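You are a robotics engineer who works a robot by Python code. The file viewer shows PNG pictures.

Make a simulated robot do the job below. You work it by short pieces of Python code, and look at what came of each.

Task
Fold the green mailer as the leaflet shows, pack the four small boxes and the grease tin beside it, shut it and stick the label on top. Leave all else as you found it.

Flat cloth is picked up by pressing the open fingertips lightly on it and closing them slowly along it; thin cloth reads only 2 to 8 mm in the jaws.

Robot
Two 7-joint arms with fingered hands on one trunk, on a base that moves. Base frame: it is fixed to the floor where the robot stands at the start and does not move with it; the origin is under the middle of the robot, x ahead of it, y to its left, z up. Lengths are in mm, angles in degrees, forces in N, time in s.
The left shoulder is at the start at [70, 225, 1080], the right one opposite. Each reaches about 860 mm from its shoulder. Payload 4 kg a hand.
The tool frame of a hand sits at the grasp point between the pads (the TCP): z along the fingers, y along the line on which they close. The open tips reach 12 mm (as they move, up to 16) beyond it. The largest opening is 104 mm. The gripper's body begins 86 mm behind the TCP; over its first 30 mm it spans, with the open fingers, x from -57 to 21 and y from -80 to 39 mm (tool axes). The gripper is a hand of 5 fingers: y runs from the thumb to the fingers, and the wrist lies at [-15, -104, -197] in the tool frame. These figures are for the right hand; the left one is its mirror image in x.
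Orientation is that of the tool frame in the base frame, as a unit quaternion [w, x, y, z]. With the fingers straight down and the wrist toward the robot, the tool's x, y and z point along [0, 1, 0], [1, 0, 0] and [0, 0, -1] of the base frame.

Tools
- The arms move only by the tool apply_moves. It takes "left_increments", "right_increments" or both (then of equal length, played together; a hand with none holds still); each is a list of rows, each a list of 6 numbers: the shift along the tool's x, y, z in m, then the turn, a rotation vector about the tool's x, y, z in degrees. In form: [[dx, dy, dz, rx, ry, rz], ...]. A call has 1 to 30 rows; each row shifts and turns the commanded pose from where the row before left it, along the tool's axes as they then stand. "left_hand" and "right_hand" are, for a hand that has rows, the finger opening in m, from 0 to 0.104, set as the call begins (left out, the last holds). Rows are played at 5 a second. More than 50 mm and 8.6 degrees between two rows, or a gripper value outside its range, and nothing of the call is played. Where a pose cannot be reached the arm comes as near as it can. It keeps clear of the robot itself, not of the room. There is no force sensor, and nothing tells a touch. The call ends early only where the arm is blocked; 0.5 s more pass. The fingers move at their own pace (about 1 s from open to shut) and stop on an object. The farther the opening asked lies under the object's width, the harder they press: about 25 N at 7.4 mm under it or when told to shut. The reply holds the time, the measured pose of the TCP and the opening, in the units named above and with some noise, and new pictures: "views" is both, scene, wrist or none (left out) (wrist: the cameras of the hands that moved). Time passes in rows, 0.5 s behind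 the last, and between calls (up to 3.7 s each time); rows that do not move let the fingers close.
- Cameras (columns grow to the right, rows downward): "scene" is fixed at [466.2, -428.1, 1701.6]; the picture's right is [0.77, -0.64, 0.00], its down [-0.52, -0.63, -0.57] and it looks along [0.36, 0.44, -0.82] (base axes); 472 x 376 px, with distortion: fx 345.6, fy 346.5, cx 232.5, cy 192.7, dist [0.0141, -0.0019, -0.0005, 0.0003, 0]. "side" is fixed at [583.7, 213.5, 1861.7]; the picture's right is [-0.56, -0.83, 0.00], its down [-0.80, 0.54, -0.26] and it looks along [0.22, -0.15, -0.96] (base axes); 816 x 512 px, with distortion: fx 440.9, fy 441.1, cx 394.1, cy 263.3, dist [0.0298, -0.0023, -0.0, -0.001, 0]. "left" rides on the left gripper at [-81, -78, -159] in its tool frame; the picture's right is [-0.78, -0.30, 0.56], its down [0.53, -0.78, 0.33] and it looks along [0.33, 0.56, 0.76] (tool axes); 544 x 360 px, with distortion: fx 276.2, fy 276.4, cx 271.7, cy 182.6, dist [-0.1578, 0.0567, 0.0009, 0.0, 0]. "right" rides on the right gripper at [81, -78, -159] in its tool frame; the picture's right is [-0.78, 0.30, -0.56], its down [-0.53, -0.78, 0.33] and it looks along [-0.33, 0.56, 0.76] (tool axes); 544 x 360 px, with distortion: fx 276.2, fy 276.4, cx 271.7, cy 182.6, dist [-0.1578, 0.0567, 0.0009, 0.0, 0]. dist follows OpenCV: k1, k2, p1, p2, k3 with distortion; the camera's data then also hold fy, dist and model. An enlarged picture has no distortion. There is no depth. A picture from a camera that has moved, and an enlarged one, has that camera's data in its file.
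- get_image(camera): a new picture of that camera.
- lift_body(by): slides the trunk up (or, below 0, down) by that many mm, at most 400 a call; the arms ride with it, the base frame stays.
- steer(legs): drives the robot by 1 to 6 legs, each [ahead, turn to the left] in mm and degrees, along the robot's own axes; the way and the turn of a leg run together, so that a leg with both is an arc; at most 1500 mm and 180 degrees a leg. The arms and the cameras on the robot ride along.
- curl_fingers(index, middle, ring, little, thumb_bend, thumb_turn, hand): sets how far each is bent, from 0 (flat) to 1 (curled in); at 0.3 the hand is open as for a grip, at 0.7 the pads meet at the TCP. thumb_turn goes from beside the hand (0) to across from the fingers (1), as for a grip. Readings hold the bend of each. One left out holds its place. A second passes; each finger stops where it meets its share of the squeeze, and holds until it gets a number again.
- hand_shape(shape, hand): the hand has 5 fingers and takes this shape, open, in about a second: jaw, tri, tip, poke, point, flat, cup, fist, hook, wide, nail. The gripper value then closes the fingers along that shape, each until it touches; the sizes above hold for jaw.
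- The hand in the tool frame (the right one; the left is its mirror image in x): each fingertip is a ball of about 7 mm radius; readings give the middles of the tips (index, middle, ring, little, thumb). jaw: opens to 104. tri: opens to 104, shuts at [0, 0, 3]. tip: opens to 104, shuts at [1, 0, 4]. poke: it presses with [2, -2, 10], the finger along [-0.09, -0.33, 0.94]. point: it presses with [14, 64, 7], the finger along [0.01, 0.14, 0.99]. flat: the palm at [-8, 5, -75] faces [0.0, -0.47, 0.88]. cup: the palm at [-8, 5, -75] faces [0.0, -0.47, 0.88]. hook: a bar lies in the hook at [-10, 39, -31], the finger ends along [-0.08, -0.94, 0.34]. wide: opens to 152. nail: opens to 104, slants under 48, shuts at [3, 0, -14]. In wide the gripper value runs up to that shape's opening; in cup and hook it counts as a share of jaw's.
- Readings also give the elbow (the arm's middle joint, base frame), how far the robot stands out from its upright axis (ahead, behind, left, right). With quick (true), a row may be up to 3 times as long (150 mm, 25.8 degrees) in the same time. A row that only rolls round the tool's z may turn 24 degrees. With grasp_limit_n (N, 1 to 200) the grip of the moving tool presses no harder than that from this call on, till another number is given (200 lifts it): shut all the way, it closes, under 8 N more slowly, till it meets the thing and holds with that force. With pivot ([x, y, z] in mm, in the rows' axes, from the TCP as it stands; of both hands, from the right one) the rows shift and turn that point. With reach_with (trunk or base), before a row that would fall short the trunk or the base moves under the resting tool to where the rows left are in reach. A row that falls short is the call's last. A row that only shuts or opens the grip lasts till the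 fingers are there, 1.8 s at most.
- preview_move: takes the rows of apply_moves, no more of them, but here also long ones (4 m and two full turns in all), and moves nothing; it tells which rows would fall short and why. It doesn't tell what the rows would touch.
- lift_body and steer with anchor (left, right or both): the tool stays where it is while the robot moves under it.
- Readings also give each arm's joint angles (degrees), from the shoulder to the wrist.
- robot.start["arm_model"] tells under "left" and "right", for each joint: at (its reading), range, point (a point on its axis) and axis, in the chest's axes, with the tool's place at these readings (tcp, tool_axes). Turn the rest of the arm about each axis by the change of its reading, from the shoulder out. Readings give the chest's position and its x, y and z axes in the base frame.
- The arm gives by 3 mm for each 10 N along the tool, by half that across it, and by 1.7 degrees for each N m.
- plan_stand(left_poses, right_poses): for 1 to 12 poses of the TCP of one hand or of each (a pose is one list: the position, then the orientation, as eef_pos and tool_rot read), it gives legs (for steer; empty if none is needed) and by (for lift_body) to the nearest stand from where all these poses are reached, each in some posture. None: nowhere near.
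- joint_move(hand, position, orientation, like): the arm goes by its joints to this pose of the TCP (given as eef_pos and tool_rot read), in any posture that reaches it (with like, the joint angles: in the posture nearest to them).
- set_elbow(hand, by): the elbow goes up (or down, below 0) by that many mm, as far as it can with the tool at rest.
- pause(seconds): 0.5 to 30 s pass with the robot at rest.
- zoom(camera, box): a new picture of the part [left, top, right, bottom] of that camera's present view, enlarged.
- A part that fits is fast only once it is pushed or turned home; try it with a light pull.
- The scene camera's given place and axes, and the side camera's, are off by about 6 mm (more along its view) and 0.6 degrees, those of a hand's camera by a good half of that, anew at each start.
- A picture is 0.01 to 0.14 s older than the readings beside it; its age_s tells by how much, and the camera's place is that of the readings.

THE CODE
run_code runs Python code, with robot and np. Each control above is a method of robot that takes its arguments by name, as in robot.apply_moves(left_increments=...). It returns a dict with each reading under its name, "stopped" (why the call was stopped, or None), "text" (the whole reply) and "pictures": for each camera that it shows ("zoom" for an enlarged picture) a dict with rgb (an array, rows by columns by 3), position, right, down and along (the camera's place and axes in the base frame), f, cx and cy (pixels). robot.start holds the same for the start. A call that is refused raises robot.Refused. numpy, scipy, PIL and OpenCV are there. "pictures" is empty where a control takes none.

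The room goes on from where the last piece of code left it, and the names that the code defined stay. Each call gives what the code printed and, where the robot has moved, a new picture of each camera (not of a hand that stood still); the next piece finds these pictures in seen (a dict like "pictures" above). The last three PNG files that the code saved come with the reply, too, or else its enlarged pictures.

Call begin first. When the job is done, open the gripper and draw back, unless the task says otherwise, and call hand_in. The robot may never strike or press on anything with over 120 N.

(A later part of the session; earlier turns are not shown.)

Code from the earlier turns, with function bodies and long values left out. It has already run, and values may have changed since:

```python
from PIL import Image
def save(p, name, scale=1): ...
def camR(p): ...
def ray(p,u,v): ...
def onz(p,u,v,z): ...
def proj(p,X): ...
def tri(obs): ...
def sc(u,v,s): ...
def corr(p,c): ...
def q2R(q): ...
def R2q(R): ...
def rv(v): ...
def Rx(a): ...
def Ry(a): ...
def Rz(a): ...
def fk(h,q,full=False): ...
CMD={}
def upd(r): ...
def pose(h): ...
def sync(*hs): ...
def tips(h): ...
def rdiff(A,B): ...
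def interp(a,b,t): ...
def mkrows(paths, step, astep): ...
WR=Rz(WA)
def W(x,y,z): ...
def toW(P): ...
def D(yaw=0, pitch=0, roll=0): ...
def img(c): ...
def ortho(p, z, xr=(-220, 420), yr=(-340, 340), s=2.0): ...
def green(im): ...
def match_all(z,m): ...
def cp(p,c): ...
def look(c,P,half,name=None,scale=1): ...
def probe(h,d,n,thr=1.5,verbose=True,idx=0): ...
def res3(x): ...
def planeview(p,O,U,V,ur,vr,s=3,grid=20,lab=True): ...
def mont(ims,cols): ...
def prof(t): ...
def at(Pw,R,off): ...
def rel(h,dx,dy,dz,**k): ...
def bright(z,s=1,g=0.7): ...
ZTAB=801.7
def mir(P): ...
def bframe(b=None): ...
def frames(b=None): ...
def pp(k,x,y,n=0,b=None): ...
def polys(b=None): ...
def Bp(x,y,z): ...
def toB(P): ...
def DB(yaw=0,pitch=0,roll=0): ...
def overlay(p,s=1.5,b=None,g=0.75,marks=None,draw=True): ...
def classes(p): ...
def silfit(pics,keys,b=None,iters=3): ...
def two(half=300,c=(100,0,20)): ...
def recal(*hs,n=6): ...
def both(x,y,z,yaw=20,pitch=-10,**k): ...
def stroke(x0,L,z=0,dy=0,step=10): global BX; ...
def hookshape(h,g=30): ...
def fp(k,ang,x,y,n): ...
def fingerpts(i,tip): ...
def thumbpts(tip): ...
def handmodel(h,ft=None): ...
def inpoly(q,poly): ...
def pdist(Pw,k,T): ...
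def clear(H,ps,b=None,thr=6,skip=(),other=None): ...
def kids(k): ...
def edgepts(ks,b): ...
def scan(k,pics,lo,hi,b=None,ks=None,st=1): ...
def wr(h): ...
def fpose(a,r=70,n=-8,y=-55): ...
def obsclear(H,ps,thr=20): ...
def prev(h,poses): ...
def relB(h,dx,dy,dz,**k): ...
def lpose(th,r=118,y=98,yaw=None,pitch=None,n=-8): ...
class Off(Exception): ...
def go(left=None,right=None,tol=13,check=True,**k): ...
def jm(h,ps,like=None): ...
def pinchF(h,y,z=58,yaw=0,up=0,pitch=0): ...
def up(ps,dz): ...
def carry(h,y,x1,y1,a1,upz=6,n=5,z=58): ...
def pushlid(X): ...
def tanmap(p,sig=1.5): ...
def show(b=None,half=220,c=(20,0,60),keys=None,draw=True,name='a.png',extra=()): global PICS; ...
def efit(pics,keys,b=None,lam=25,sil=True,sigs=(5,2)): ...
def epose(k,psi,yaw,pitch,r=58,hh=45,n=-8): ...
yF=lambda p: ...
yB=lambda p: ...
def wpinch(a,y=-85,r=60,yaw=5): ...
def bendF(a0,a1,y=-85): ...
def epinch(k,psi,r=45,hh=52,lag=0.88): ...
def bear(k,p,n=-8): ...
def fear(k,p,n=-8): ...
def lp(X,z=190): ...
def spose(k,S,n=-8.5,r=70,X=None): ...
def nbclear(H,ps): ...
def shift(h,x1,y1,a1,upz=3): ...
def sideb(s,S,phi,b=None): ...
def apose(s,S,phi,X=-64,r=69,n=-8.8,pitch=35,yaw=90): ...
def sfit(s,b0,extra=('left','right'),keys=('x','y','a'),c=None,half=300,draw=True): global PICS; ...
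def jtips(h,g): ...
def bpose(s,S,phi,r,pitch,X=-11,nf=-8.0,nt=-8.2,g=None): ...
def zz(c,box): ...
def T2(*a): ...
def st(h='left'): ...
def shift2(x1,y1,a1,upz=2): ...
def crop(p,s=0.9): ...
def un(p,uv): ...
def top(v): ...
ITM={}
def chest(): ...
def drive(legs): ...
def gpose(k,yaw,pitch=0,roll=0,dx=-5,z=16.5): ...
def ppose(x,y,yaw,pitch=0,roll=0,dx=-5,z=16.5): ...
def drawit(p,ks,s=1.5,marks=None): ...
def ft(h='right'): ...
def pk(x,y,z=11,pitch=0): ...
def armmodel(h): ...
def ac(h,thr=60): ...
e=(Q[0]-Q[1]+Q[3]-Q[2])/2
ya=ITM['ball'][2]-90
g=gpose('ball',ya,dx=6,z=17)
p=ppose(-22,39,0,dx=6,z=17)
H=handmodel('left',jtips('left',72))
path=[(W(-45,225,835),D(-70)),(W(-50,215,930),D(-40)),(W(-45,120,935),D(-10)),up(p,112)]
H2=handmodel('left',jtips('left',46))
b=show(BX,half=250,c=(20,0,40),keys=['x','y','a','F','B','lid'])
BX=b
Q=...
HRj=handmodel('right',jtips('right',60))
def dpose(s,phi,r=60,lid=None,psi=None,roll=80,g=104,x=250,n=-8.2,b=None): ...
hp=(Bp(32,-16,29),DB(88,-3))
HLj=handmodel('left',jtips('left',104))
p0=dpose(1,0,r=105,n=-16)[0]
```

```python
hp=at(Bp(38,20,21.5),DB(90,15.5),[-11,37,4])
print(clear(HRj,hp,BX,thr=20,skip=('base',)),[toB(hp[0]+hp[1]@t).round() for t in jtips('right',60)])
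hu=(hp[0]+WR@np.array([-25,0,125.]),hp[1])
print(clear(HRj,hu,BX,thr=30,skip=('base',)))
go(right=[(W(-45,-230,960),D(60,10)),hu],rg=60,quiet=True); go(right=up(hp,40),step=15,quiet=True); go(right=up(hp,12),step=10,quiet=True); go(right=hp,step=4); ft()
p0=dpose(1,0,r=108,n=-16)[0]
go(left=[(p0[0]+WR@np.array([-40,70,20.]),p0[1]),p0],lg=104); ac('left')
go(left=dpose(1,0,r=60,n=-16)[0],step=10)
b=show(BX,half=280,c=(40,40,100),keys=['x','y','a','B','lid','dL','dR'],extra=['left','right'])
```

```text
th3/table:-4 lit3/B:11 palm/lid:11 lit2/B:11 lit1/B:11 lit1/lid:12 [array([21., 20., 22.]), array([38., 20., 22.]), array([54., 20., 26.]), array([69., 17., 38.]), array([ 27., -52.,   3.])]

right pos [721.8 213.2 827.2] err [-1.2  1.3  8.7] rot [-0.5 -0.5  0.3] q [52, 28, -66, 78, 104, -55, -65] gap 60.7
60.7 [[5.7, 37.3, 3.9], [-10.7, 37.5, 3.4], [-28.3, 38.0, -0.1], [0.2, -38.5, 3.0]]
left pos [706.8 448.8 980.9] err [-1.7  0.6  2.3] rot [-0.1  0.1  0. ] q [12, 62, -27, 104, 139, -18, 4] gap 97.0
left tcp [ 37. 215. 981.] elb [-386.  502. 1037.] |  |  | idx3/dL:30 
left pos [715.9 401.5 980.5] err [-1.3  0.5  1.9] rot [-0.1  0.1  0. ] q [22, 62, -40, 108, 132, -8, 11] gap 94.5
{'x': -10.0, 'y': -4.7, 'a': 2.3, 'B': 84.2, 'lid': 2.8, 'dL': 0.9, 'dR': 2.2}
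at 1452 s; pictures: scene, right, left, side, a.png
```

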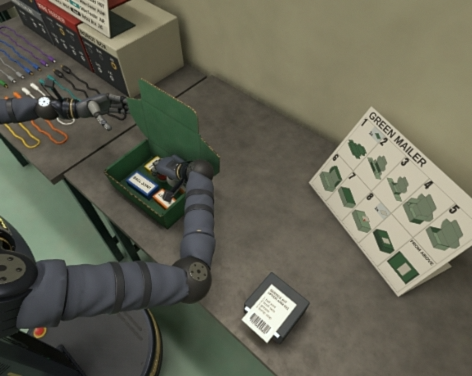

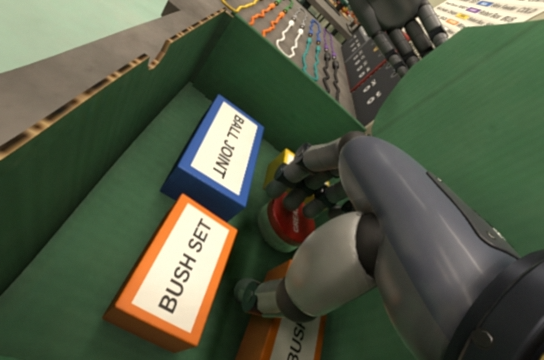

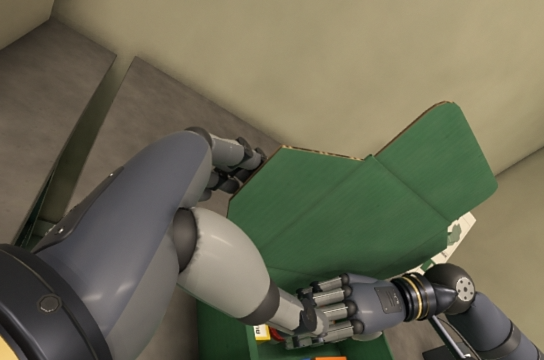

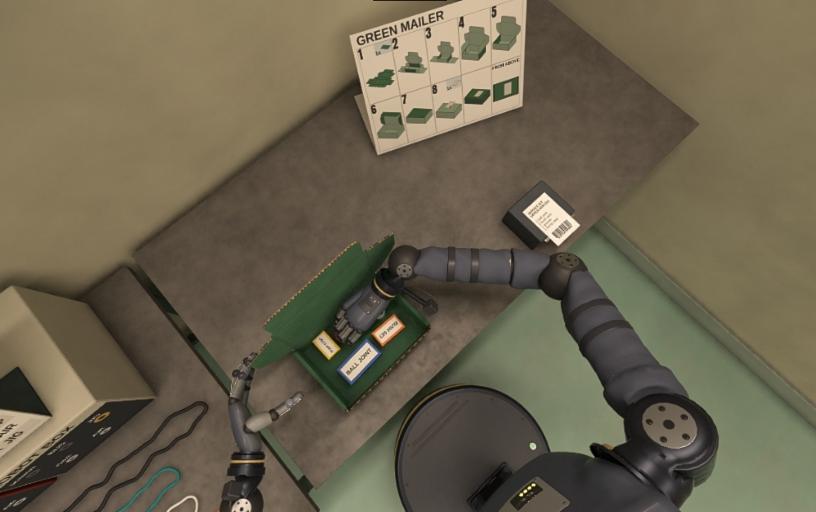

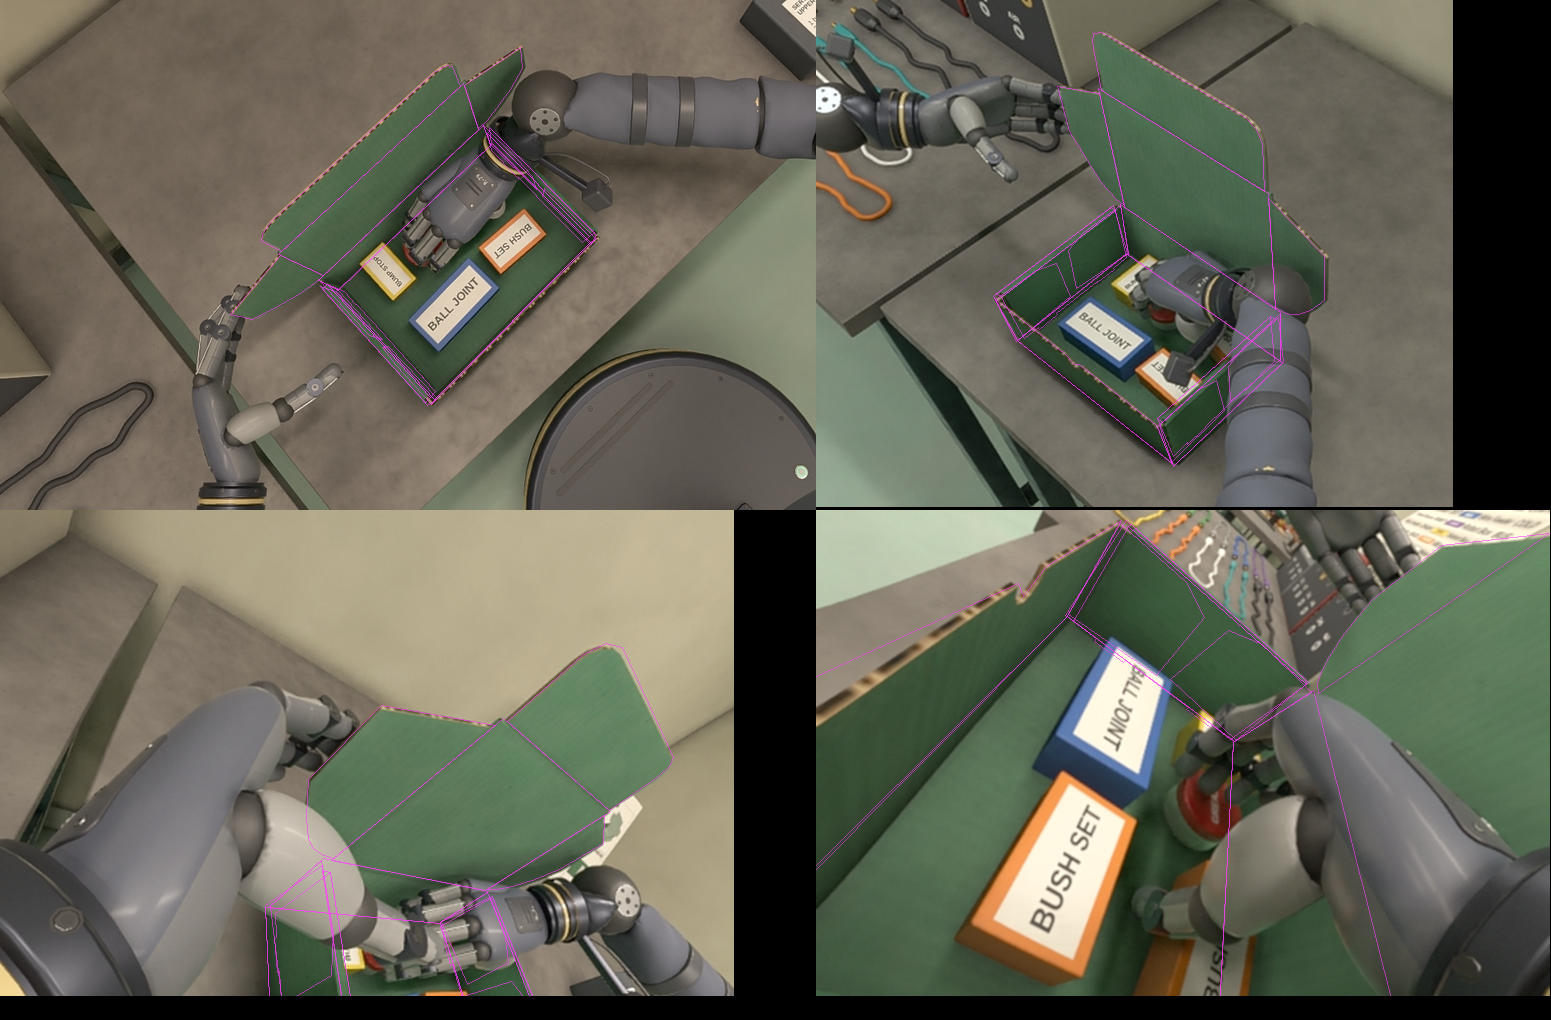

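```python
BX.update(x=b['x'],y=b['y'],a=b['a'])
go(left=[dpose(1,ph,lid=ld,r=59)[0] for ph,ld in ((0,2),(10,5),(20,6),(35,6),(50,6))],step=7,astep=3)
b=show(dict(BX,lid=6,dL=50),half=280,c=(40,40,100),keys=['x','y','a','B','lid','dL','dR'],extra=['left','right']); ft('left')
```

```text
left pos [658.1 368.2 981.7] err [-0.5  1.1  2.1] rot [-0.3 -0.2 -0.4] q [18, 70, -50, 126, 137, 18, 6] gap 94.4
{'x': -10.4, 'y': -4.7, 'a': 2.3, 'B': 85.3, 'lid': 12.1, 'dL': 46.8, 'dR': -1.1}
94.4 [[-5.9, 51.8, 4.1], [11.0, 58.5, 3.2], [27.8, 60.4, 0.3], [-0.1, -59.3, -0.3]]
at 1457 s; pictures: scene, left, side, a.png
```

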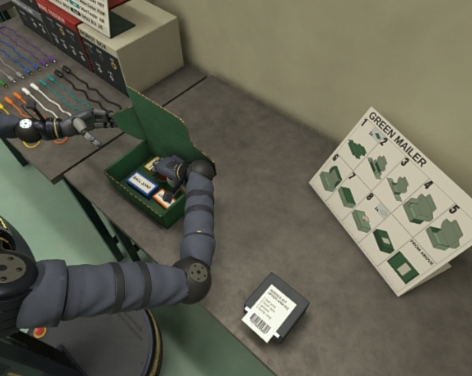

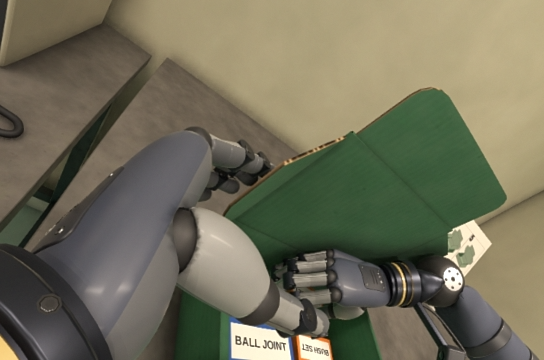

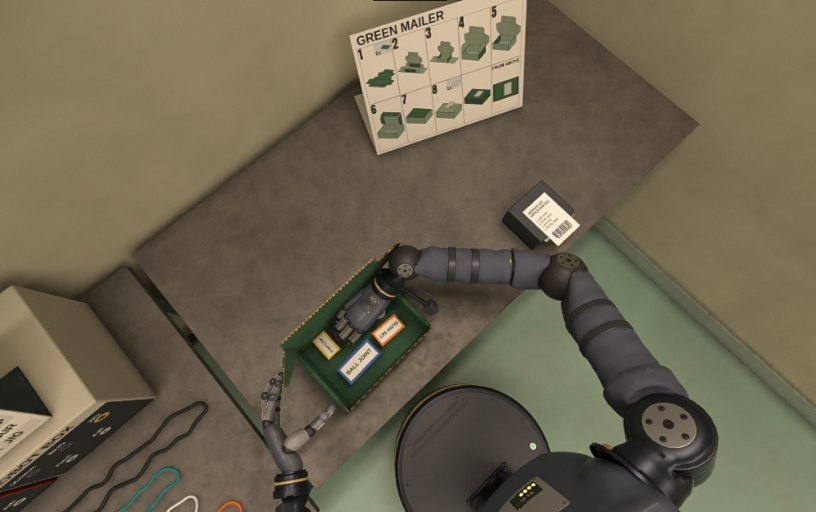

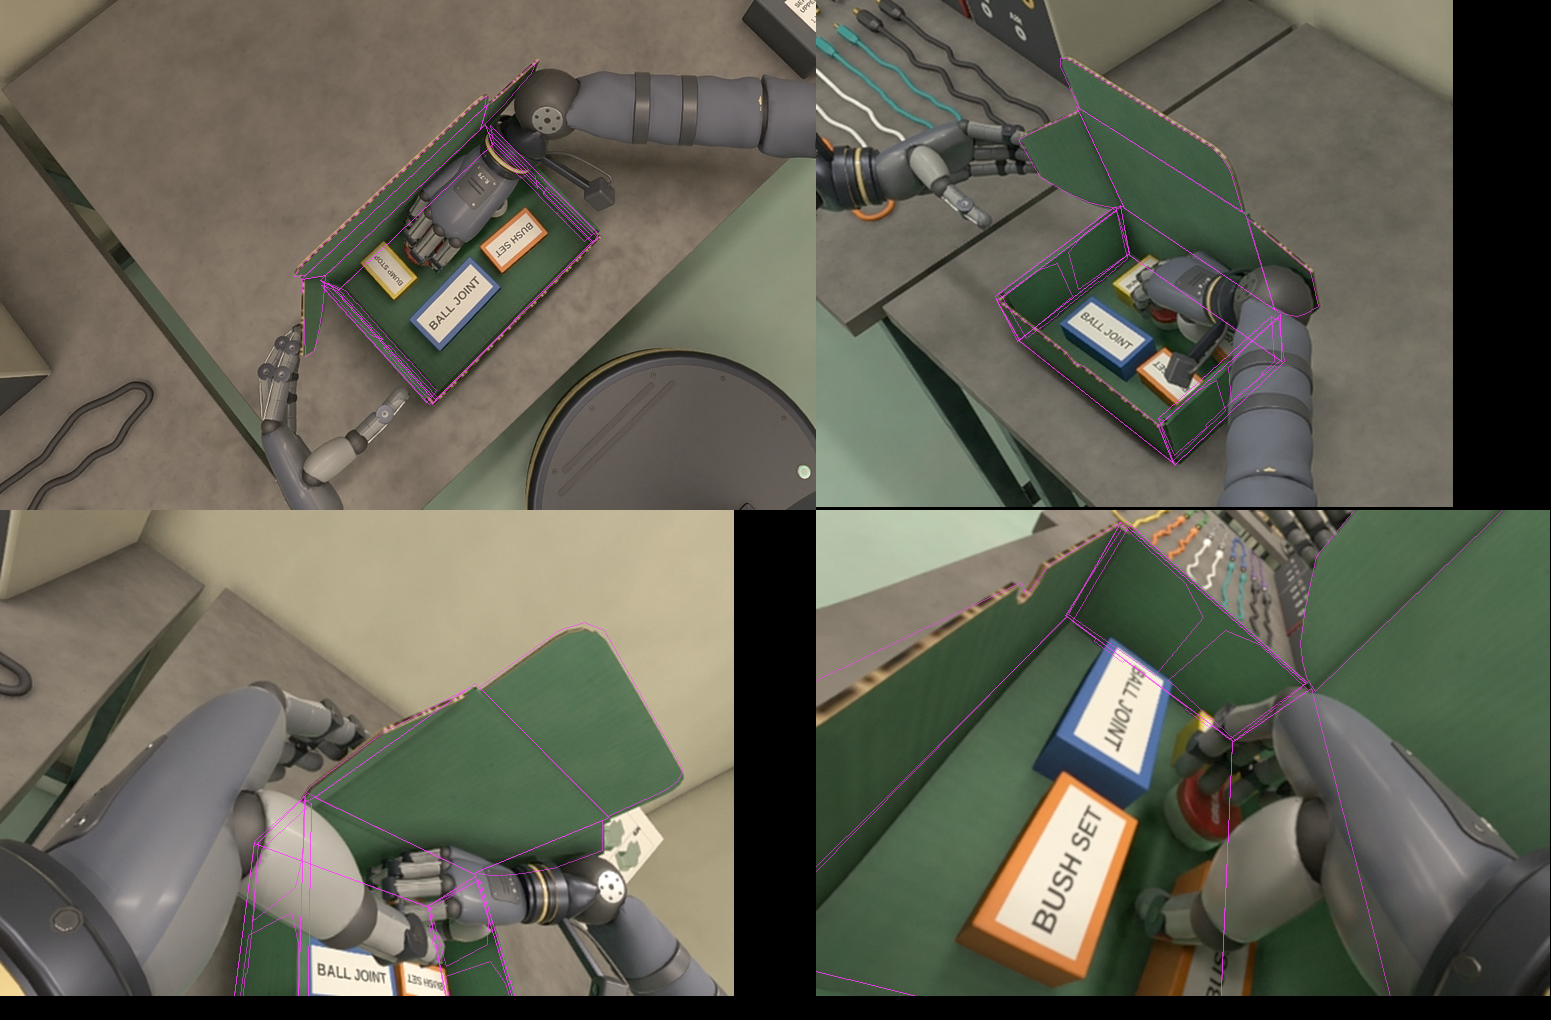

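```python
go(left=[dpose(1,ph,lid=ld,r=58,n=-11)[0] for ph,ld in ((62,11),(75,11),(90,10),(105,9),(120,8))],step=7,astep=3)
b=show(dict(BX,lid=8,dL=120),half=280,c=(40,40,100),keys=['x','y','a','B','lid','dL','dR'],extra=['left','right']); ft('left')
```

```text
left pos [661.3 284.5 979.7] err [-2.3  0.   2.4] rot [ 0.  -0.2 -0. ] q [22, 46, -62, 134, 144, 60, -20] gap 94.4
{'x': -9.8, 'y': -4.6, 'a': 2.1, 'B': 86.7, 'lid': 5.3, 'dL': 121.1, 'dR': -1.6}
94.4 [[-6.4, 47.9, 5.8], [11.0, 58.5, 3.2], [27.8, 60.4, 0.3], [-0.1, -59.3, -0.3]]
at 1463 s; pictures: scene, left, side, a.png
```

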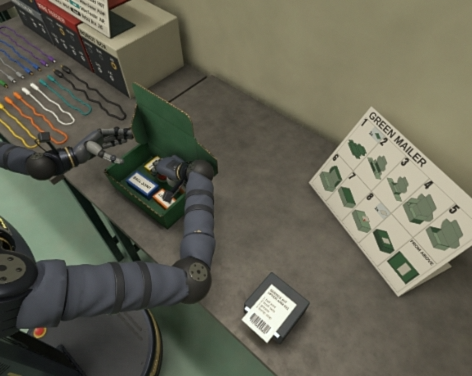

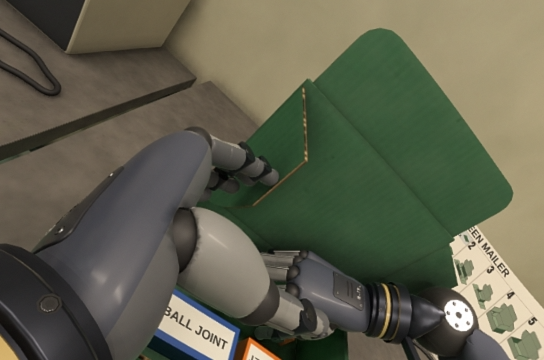

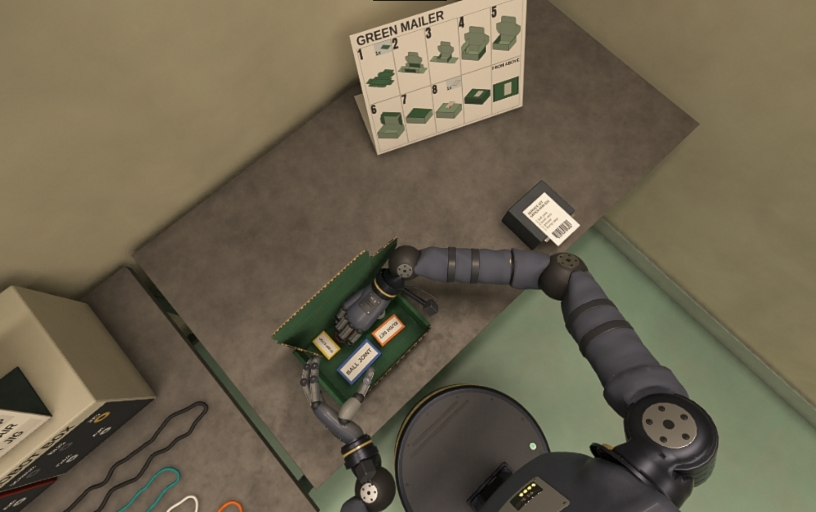

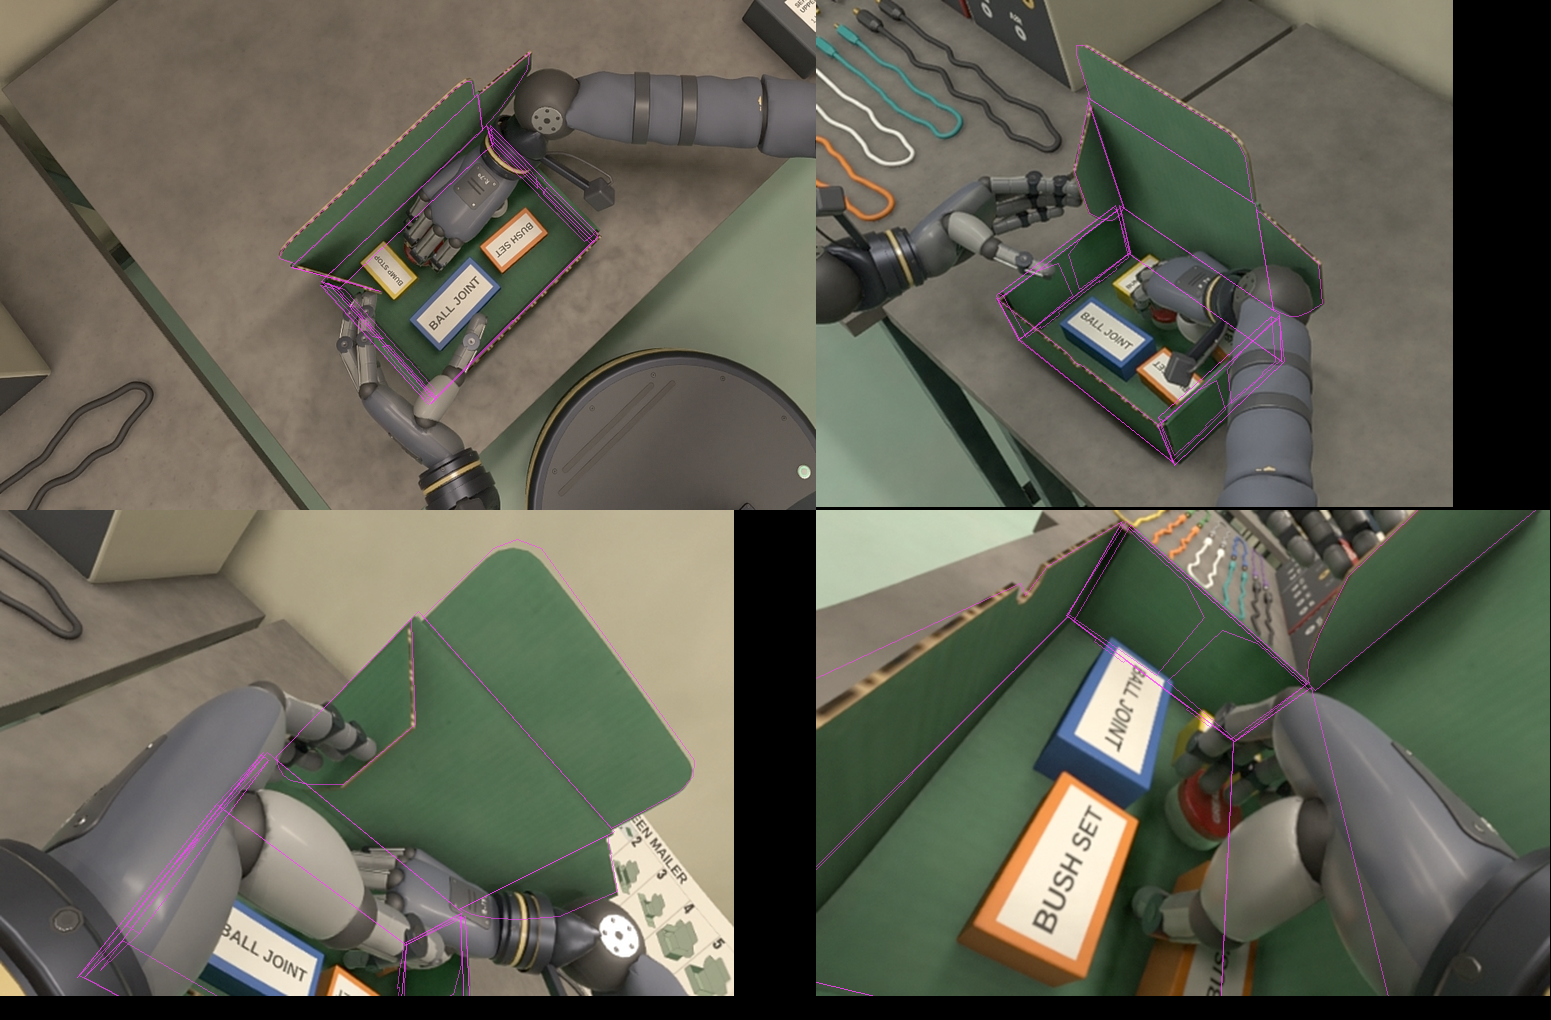

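```python
go(left=[dpose(1,ph,lid=ld,r=58,n=-12)[0] for ph,ld in ((105,6),(90,5),(75,4),(58,4))],step=9,astep=4,quiet=True)
upd(robot.pause(seconds=1))
b=show(dict(BX,lid=4,dL=90),half=280,c=(40,40,100),keys=['x','y','a','B','lid','dL','dR'],extra=['left','right']); ft('left')
```

```text
{'x': -10.2, 'y': -5.6, 'a': 2.3, 'B': 86.4, 'lid': 2.9, 'dL': 85.5, 'dR': -0.1}
95.9 [[-5.8, 57.6, 2.9], [11.0, 58.5, 3.2], [27.8, 60.4, 0.3], [-0.1, -59.3, -0.3]]
at 1469 s; pictures: scene, left, side, a.png
```

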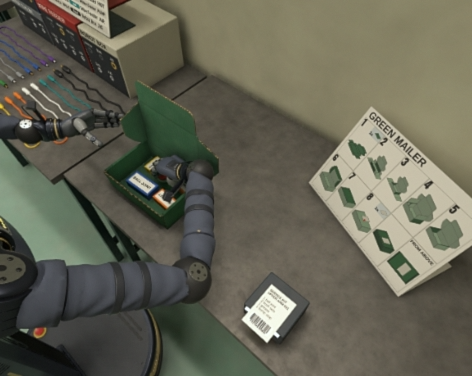

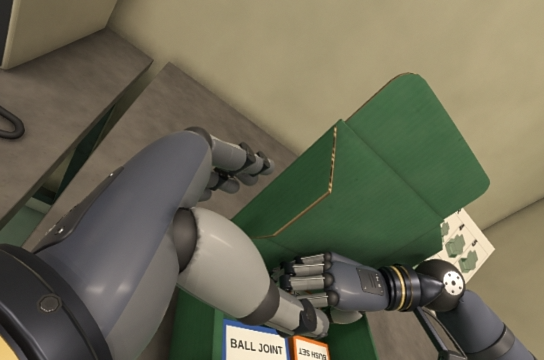

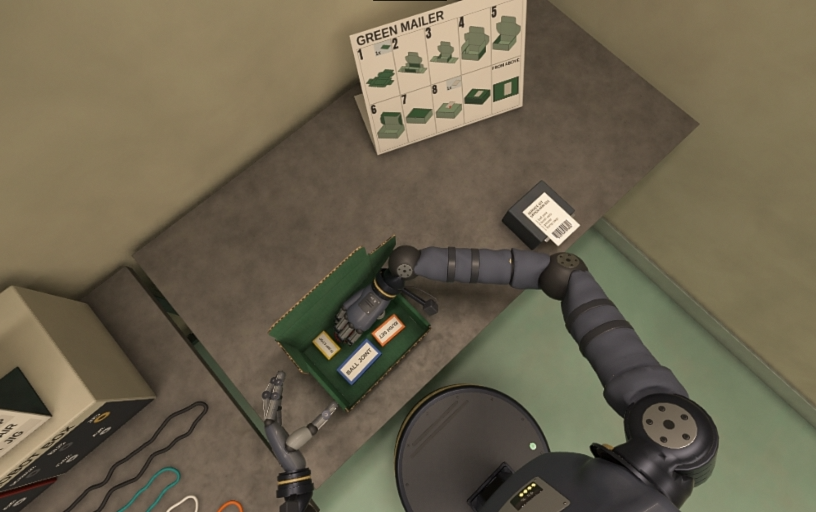

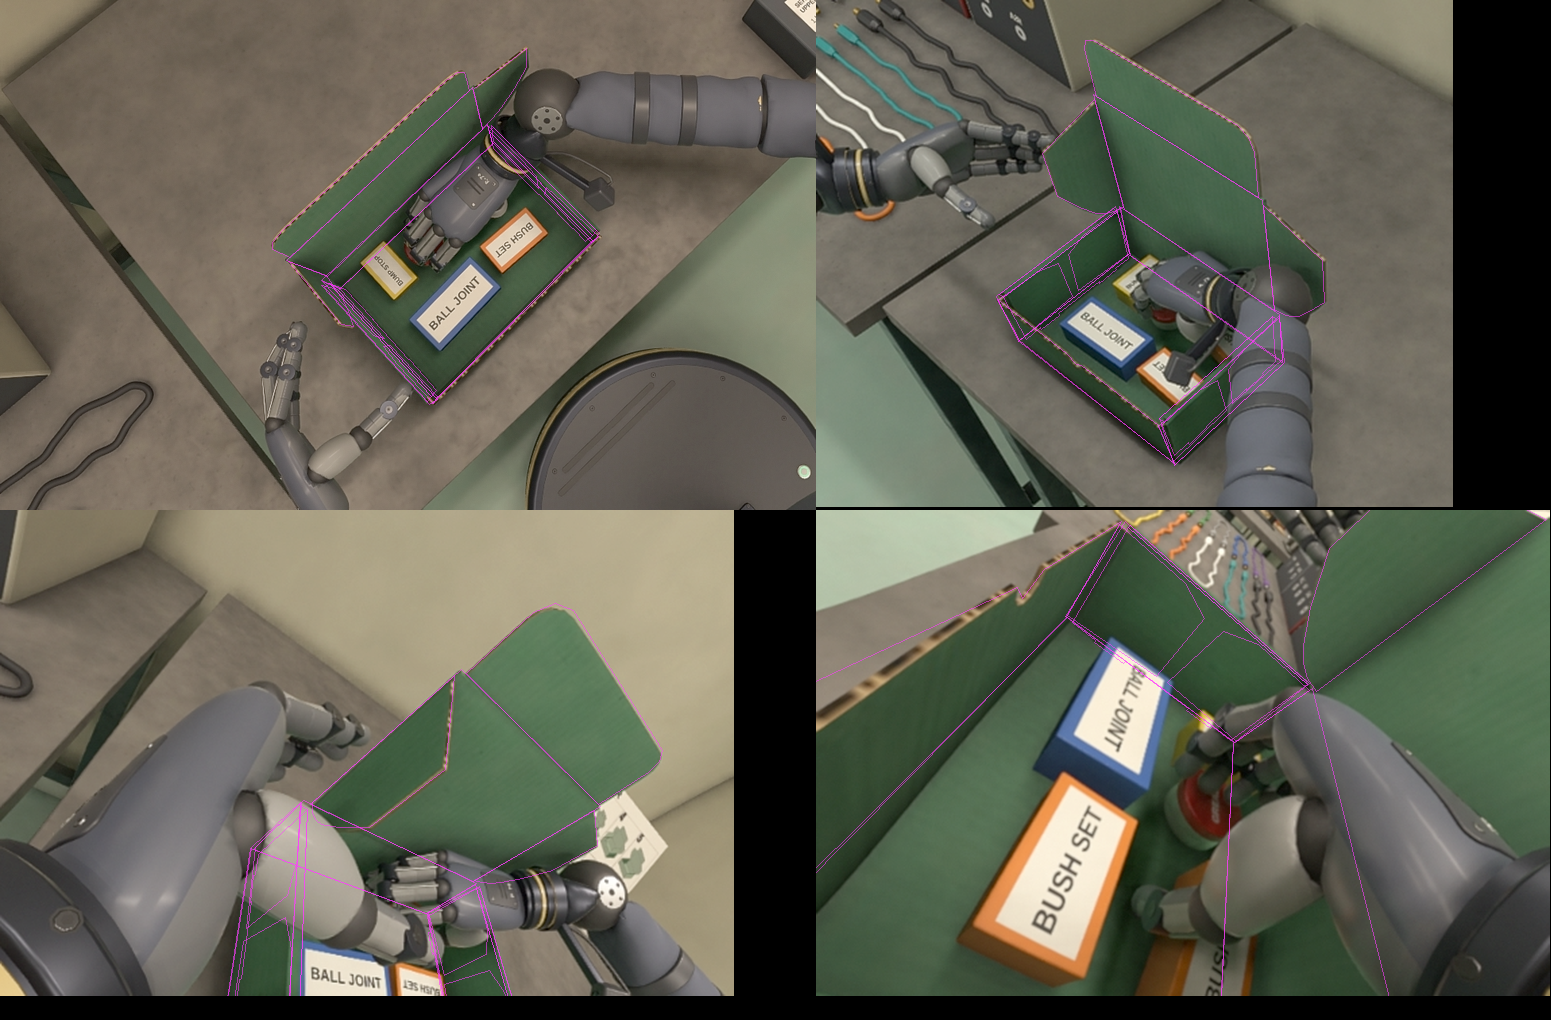

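```python
BX.update(x=b['x'],y=b['y'],a=b['a'],B=86.3)
go(left=[dpose(1,ph,lid=ld,r=56,n=-11)[0] for ph,ld in ((75,3),(90,4),(105,5),(118,4),(129,3))],step=7,astep=3,hold=2)
b=show(dict(BX,lid=3,dL=129),half=280,c=(40,40,100),keys=['x','y','a','B','lid','dL','dR'],extra=['left','right']); ft('left')
go(left=[dpose(1,ph,lid=ld,r=57,n=-12)[0] for ph,ld in ((115,3),(100,3),(85,3),(65,3))],step=9,astep=4,quiet=True)
upd(robot.pause(seconds=1))
b=show(dict(BX,lid=3,dL=95),half=280,c=(40,40,100),keys=['x','y','a','B','lid','dL','dR'],extra=['left','right']); ft('left')
```

```text
left pos [675.  277.4 981.7] err [-0.3  1.3  0.7] rot [-0.1 -0.2 -0.1] q [23, 41, -63, 132, 144, 65, -23] gap 96.7
{'x': -10.5, 'y': -5.8, 'a': 2.2, 'B': 88.2, 'lid': -0.9, 'dL': 125.1, 'dR': -2.7}
96.7 [[-5.6, 58.3, 3.1], [10.9, 60.2, 4.2], [27.8, 60.4, 0.3], [-0.1, -59.3, -0.3]]
{'x': -10.5, 'y': -3.2, 'a': 2.2, 'B': 86.5, 'lid': 1.9, 'dL': 96.2, 'dR': -1.2}
93.5 [[-6.6, 58.3, 3.3], [11.7, 59.3, 2.3], [27.8, 60.4, 0.3], [-0.1, -59.3, -0.3]]
at 1481 s; pictures: scene, left, side, a.png
```

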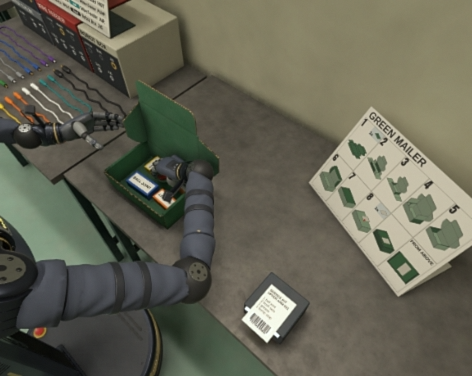

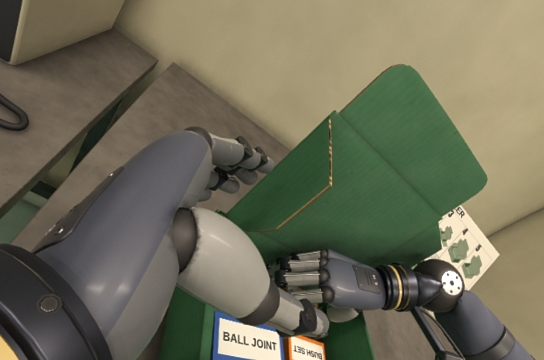

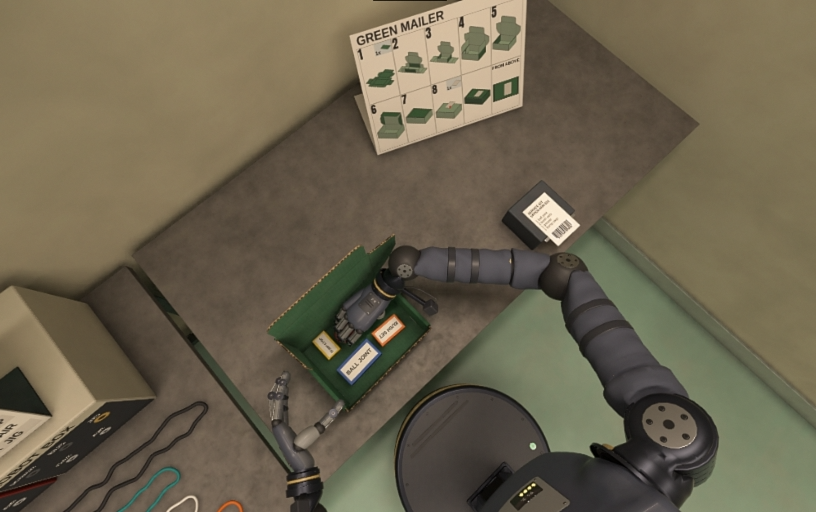

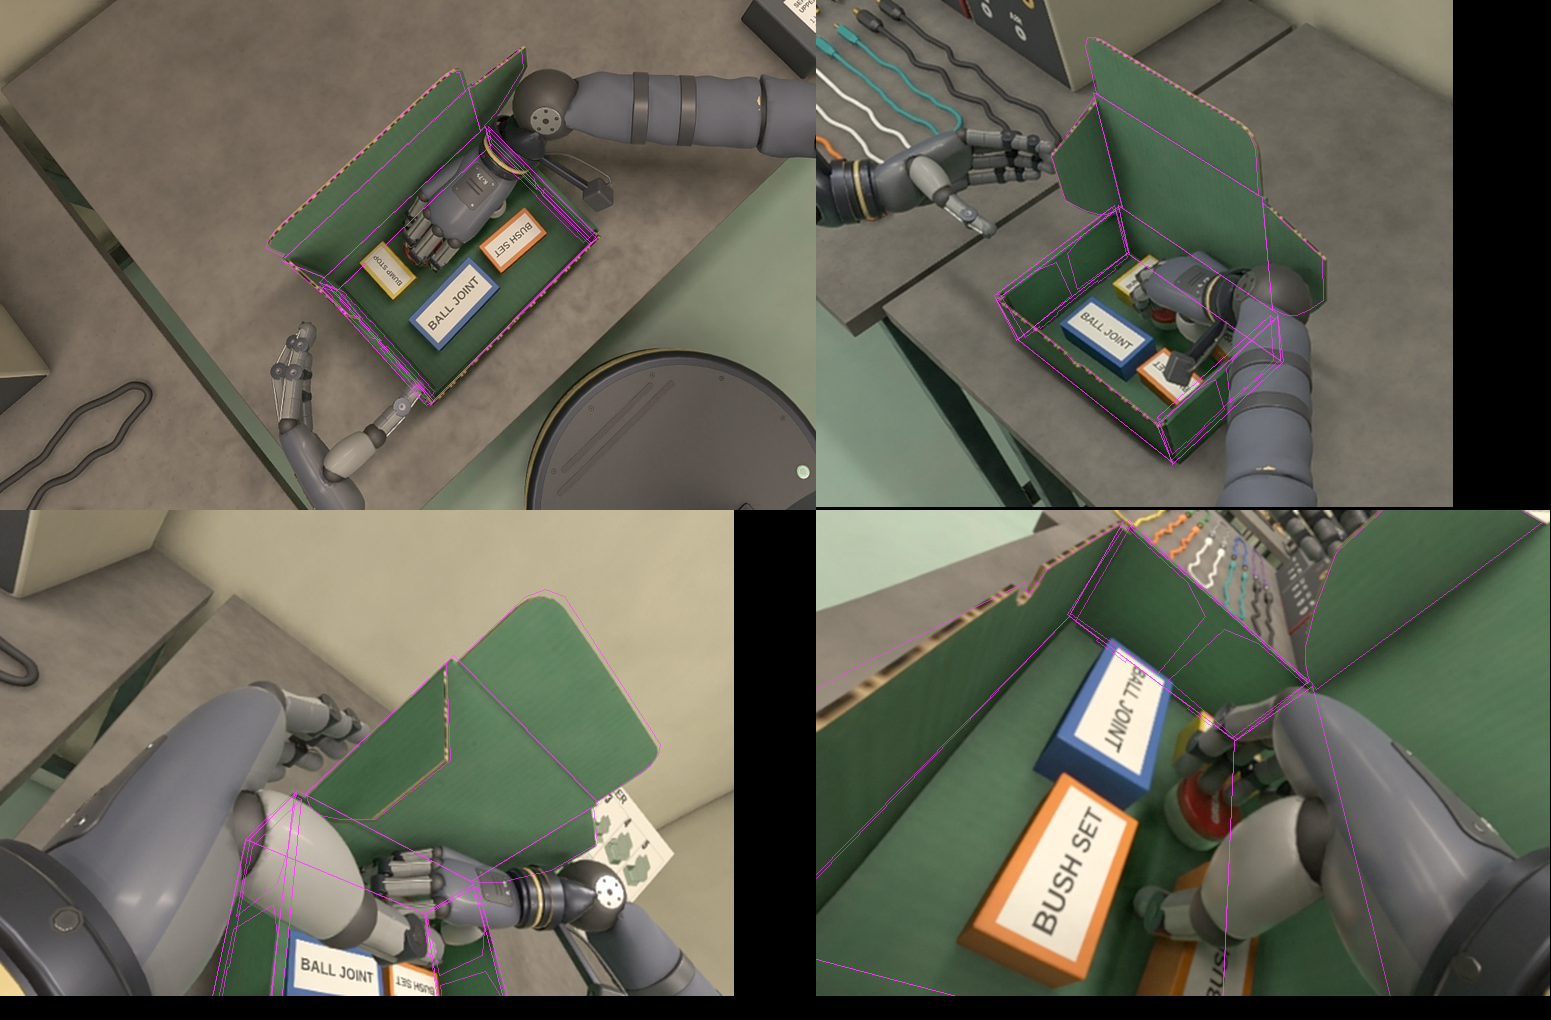

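```python
BX.update(y=-4.7,lid=2,dL=95,dR=0,B=86.4)
go(left=[(CMD['left'][0]+WR@np.array([-30,90,20.]),CMD['left'][1])],quiet=True)
go(right=up(CMD['right'],25),step=8,quiet=True); go(right=[(hp[0]+WR@np.array([-15,0,60.]),hp[1]),hu],step=15,quiet=True); go(right=(W(-45,-260,960),D(50,10)),quiet=True)
b=show(BX,half=280,c=(40,0,100),keys=['x','y','a','F','B','lid','dL','dR']); BX=b
hl=at(Bp(-14,-40,27.5),DB(-84,0,5),jtips('left',96)[1]); HLj=handmodel('left',jtips('left',96)); HRj=handmodel('right',jtips('right',50))
print([toB(hl[0]+hl[1]@t).round() for t in jtips('left',96)])
for ld in (2,8,14): print(ld,clear(HLj,hl,dict(BX,lid=ld),thr=15,skip=('base',)))
PD=((0,2),(8,6),(18,9),(32,10),(47,10),(62,10),(75,9),(90,8),(105,6),(118,5),(128,3))
for ph,ld in PD:
    ps,bb=dpose(-1,ph,lid=ld,r=57,g=50); print(ph,clear(HRj,ps,bb,thr=6,other=(HLj,hl)))
print(prev('right',[dpose(-1,0,r=108,n=-16,g=50)[0]]+[dpose(-1,ph,lid=ld,r=57,g=50)[0] for ph,ld in PD]).split('\n')[0])
print(prev('left',[(W(-90,200,1000),D(-70,0,-20)),up(hl,120),hl]).split('\n')[0])
```

```text
{'x': -10.6, 'y': -5.8, 'a': 2.0, 'F': 88.4, 'B': 84.3, 'lid': 5.0, 'dL': 93.6, 'dR': 0.1}
[array([-31., -42.,  26.]), array([-14., -40.,  28.]), array([  2., -39.,  33.]), array([ 16., -38.,  47.]), array([-37.,  69.,  28.])]
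2 
8 
14 wrist/dL:4
0 idx3/dR:-1 mid3/dR:-0 ring3/dR:1 idx2/dR:6
8 mid3/dR:-0 idx3/dR:0 ring3/dR:1
18 mid3/dR:-0 idx3/dR:0 ring3/dR:1
32 mid3/dR:-0 idx3/dR:0 ring3/dR:2
47 idx3/dR:-1 mid3/dR:-0 ring3/dR:4
62 idx3/dR:-2 mid3/dR:-0 ring3/dR:5
75 idx3/dR:-2 mid3/dR:-0 ring3/dR:6
90 idx3/dR:-3 mid3/dR:-0
105 idx3/dR:-3 mid3/dR:-0
118 idx3/dR:-3 mid3/dR:-0
128 idx3/dR:-2 mid3/dR:-0
every row is in reach
every row is in reach
at 1492 s; pictures: scene, right, left, side, a.png
```

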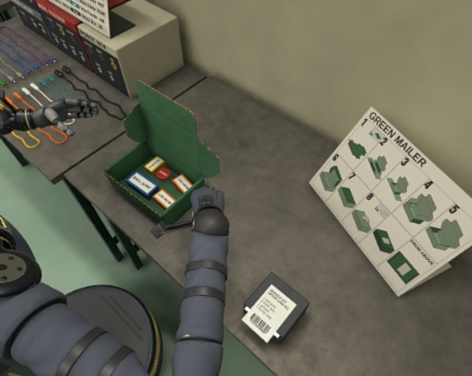

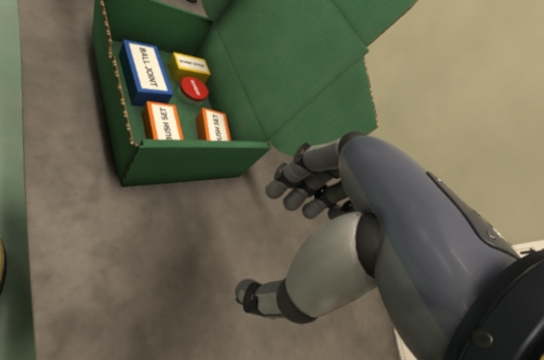

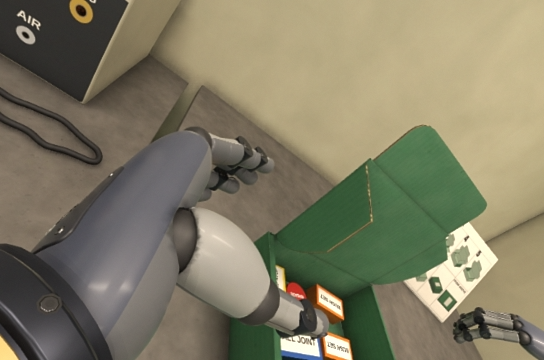

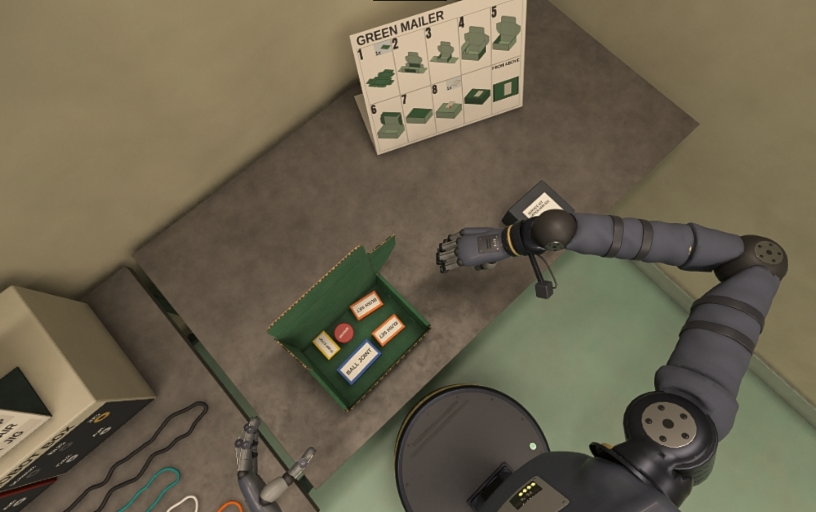

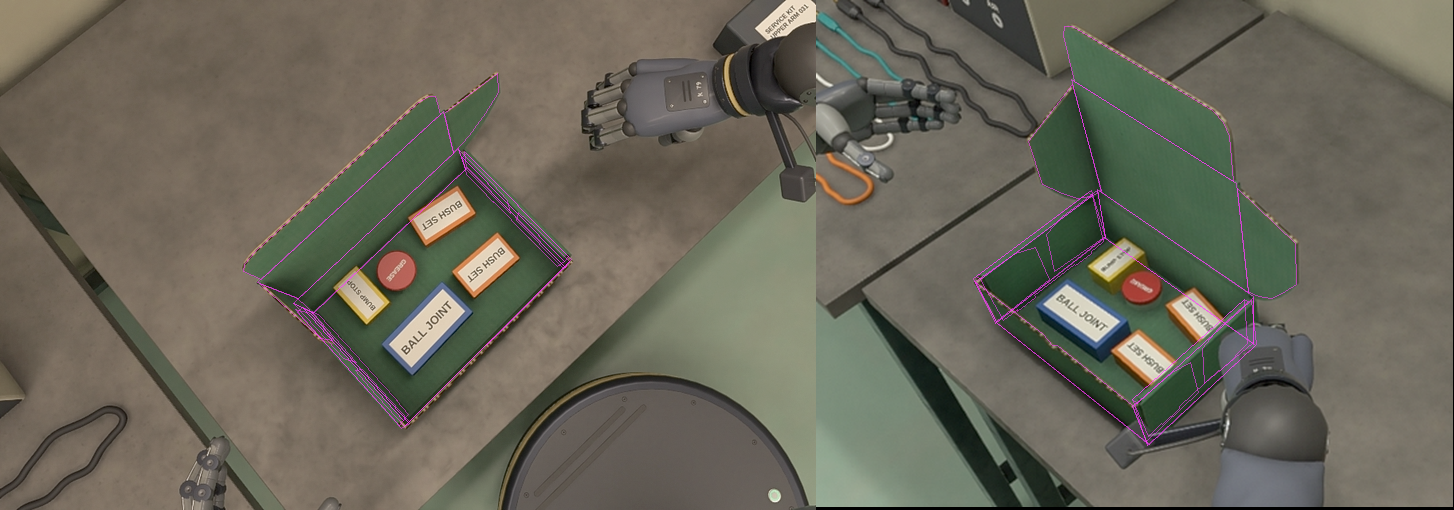

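```python
BX.update(B=86.3,lid=3)
hlu=(hl[0]+WR@np.array([-35,0,120.]),hl[1])
for q in [(W(-110,210,1000),D(-70,0,-20)),hlu,up(hl,50)]: print(clear(HLj,q,BX,thr=25))
go(left=[(W(-110,210,1000),D(-70,0,-20)),hlu],lg=96,quiet=True); go(left=up(hl,50),step=15,quiet=True); go(left=up(hl,14),step=10,quiet=True)
for i in range(6):
    go(left=up(CMD['left'],-2.5),quiet=True,hold=1); e=pose('left')[0][2]-CMD['left'][0][2]; print(round(e,1),[toB(t).round().tolist() for t in tips('left')[[0,1,4]]])
    if e>5.5: break
p0=dpose(-1,0,r=108,n=-16,g=50)[0]
go(right=[(p0[0]+WR@np.array([-40,-70,20.]),p0[1]),p0],rg=50,quiet=True); ac('right')
go(right=dpose(-1,0,r=58,n=-16,g=50)[0],step=10,quiet=True)
go(right=[dpose(-1,ph,lid=ld,r=57,g=50)[0] for ph,ld in PD[:5]],step=7,astep=3)
b=show(dict(BX,lid=12,dR=45),half=280,c=(40,-40,100),keys=['x','y','a','B','lid','dL','dR'],extra=['left','right']); ft()
```

```text
2.1 [[-31.0, -42.0, 40.0], [-14.0, -40.0, 43.0], [-37.0, 70.0, 41.0]]
1.1 [[-32.0, -43.0, 37.0], [-15.0, -41.0, 40.0], [-38.0, 69.0, 38.0]]
1.7 [[-32.0, -41.0, 35.0], [-16.0, -40.0, 38.0], [-38.0, 70.0, 36.0]]
3.7 [[-31.0, -42.0, 34.0], [-14.0, -40.0, 37.0], [-37.0, 71.0, 36.0]]
5.9 [[-31.0, -42.0, 34.0], [-15.0, -40.0, 37.0], [-37.0, 70.0, 35.0]]
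right tcp [  69. -225.  980.] elb [-347. -508. 1030.] |  |  | idx3/dR:28 
right pos [732.2  72.1 975.8] err [-0.6 -1.9 -0.1] rot [-0.3  0.4 -0. ] q [22, 65, -48, 117, 134, 6, 9] gap 50.3
{'x': -13.4, 'y': -8.2, 'a': 1.2, 'B': 83.7, 'lid': 18.2, 'dL': 92.1, 'dR': 36.6}
50.3 [[6.0, 31.8, 3.7], [-10.0, 32.5, 2.8], [-26.9, 31.7, 0.0], [0.6, -33.0, 3.1]]
at 1516 s; pictures: scene, right, left, side, a.png
```

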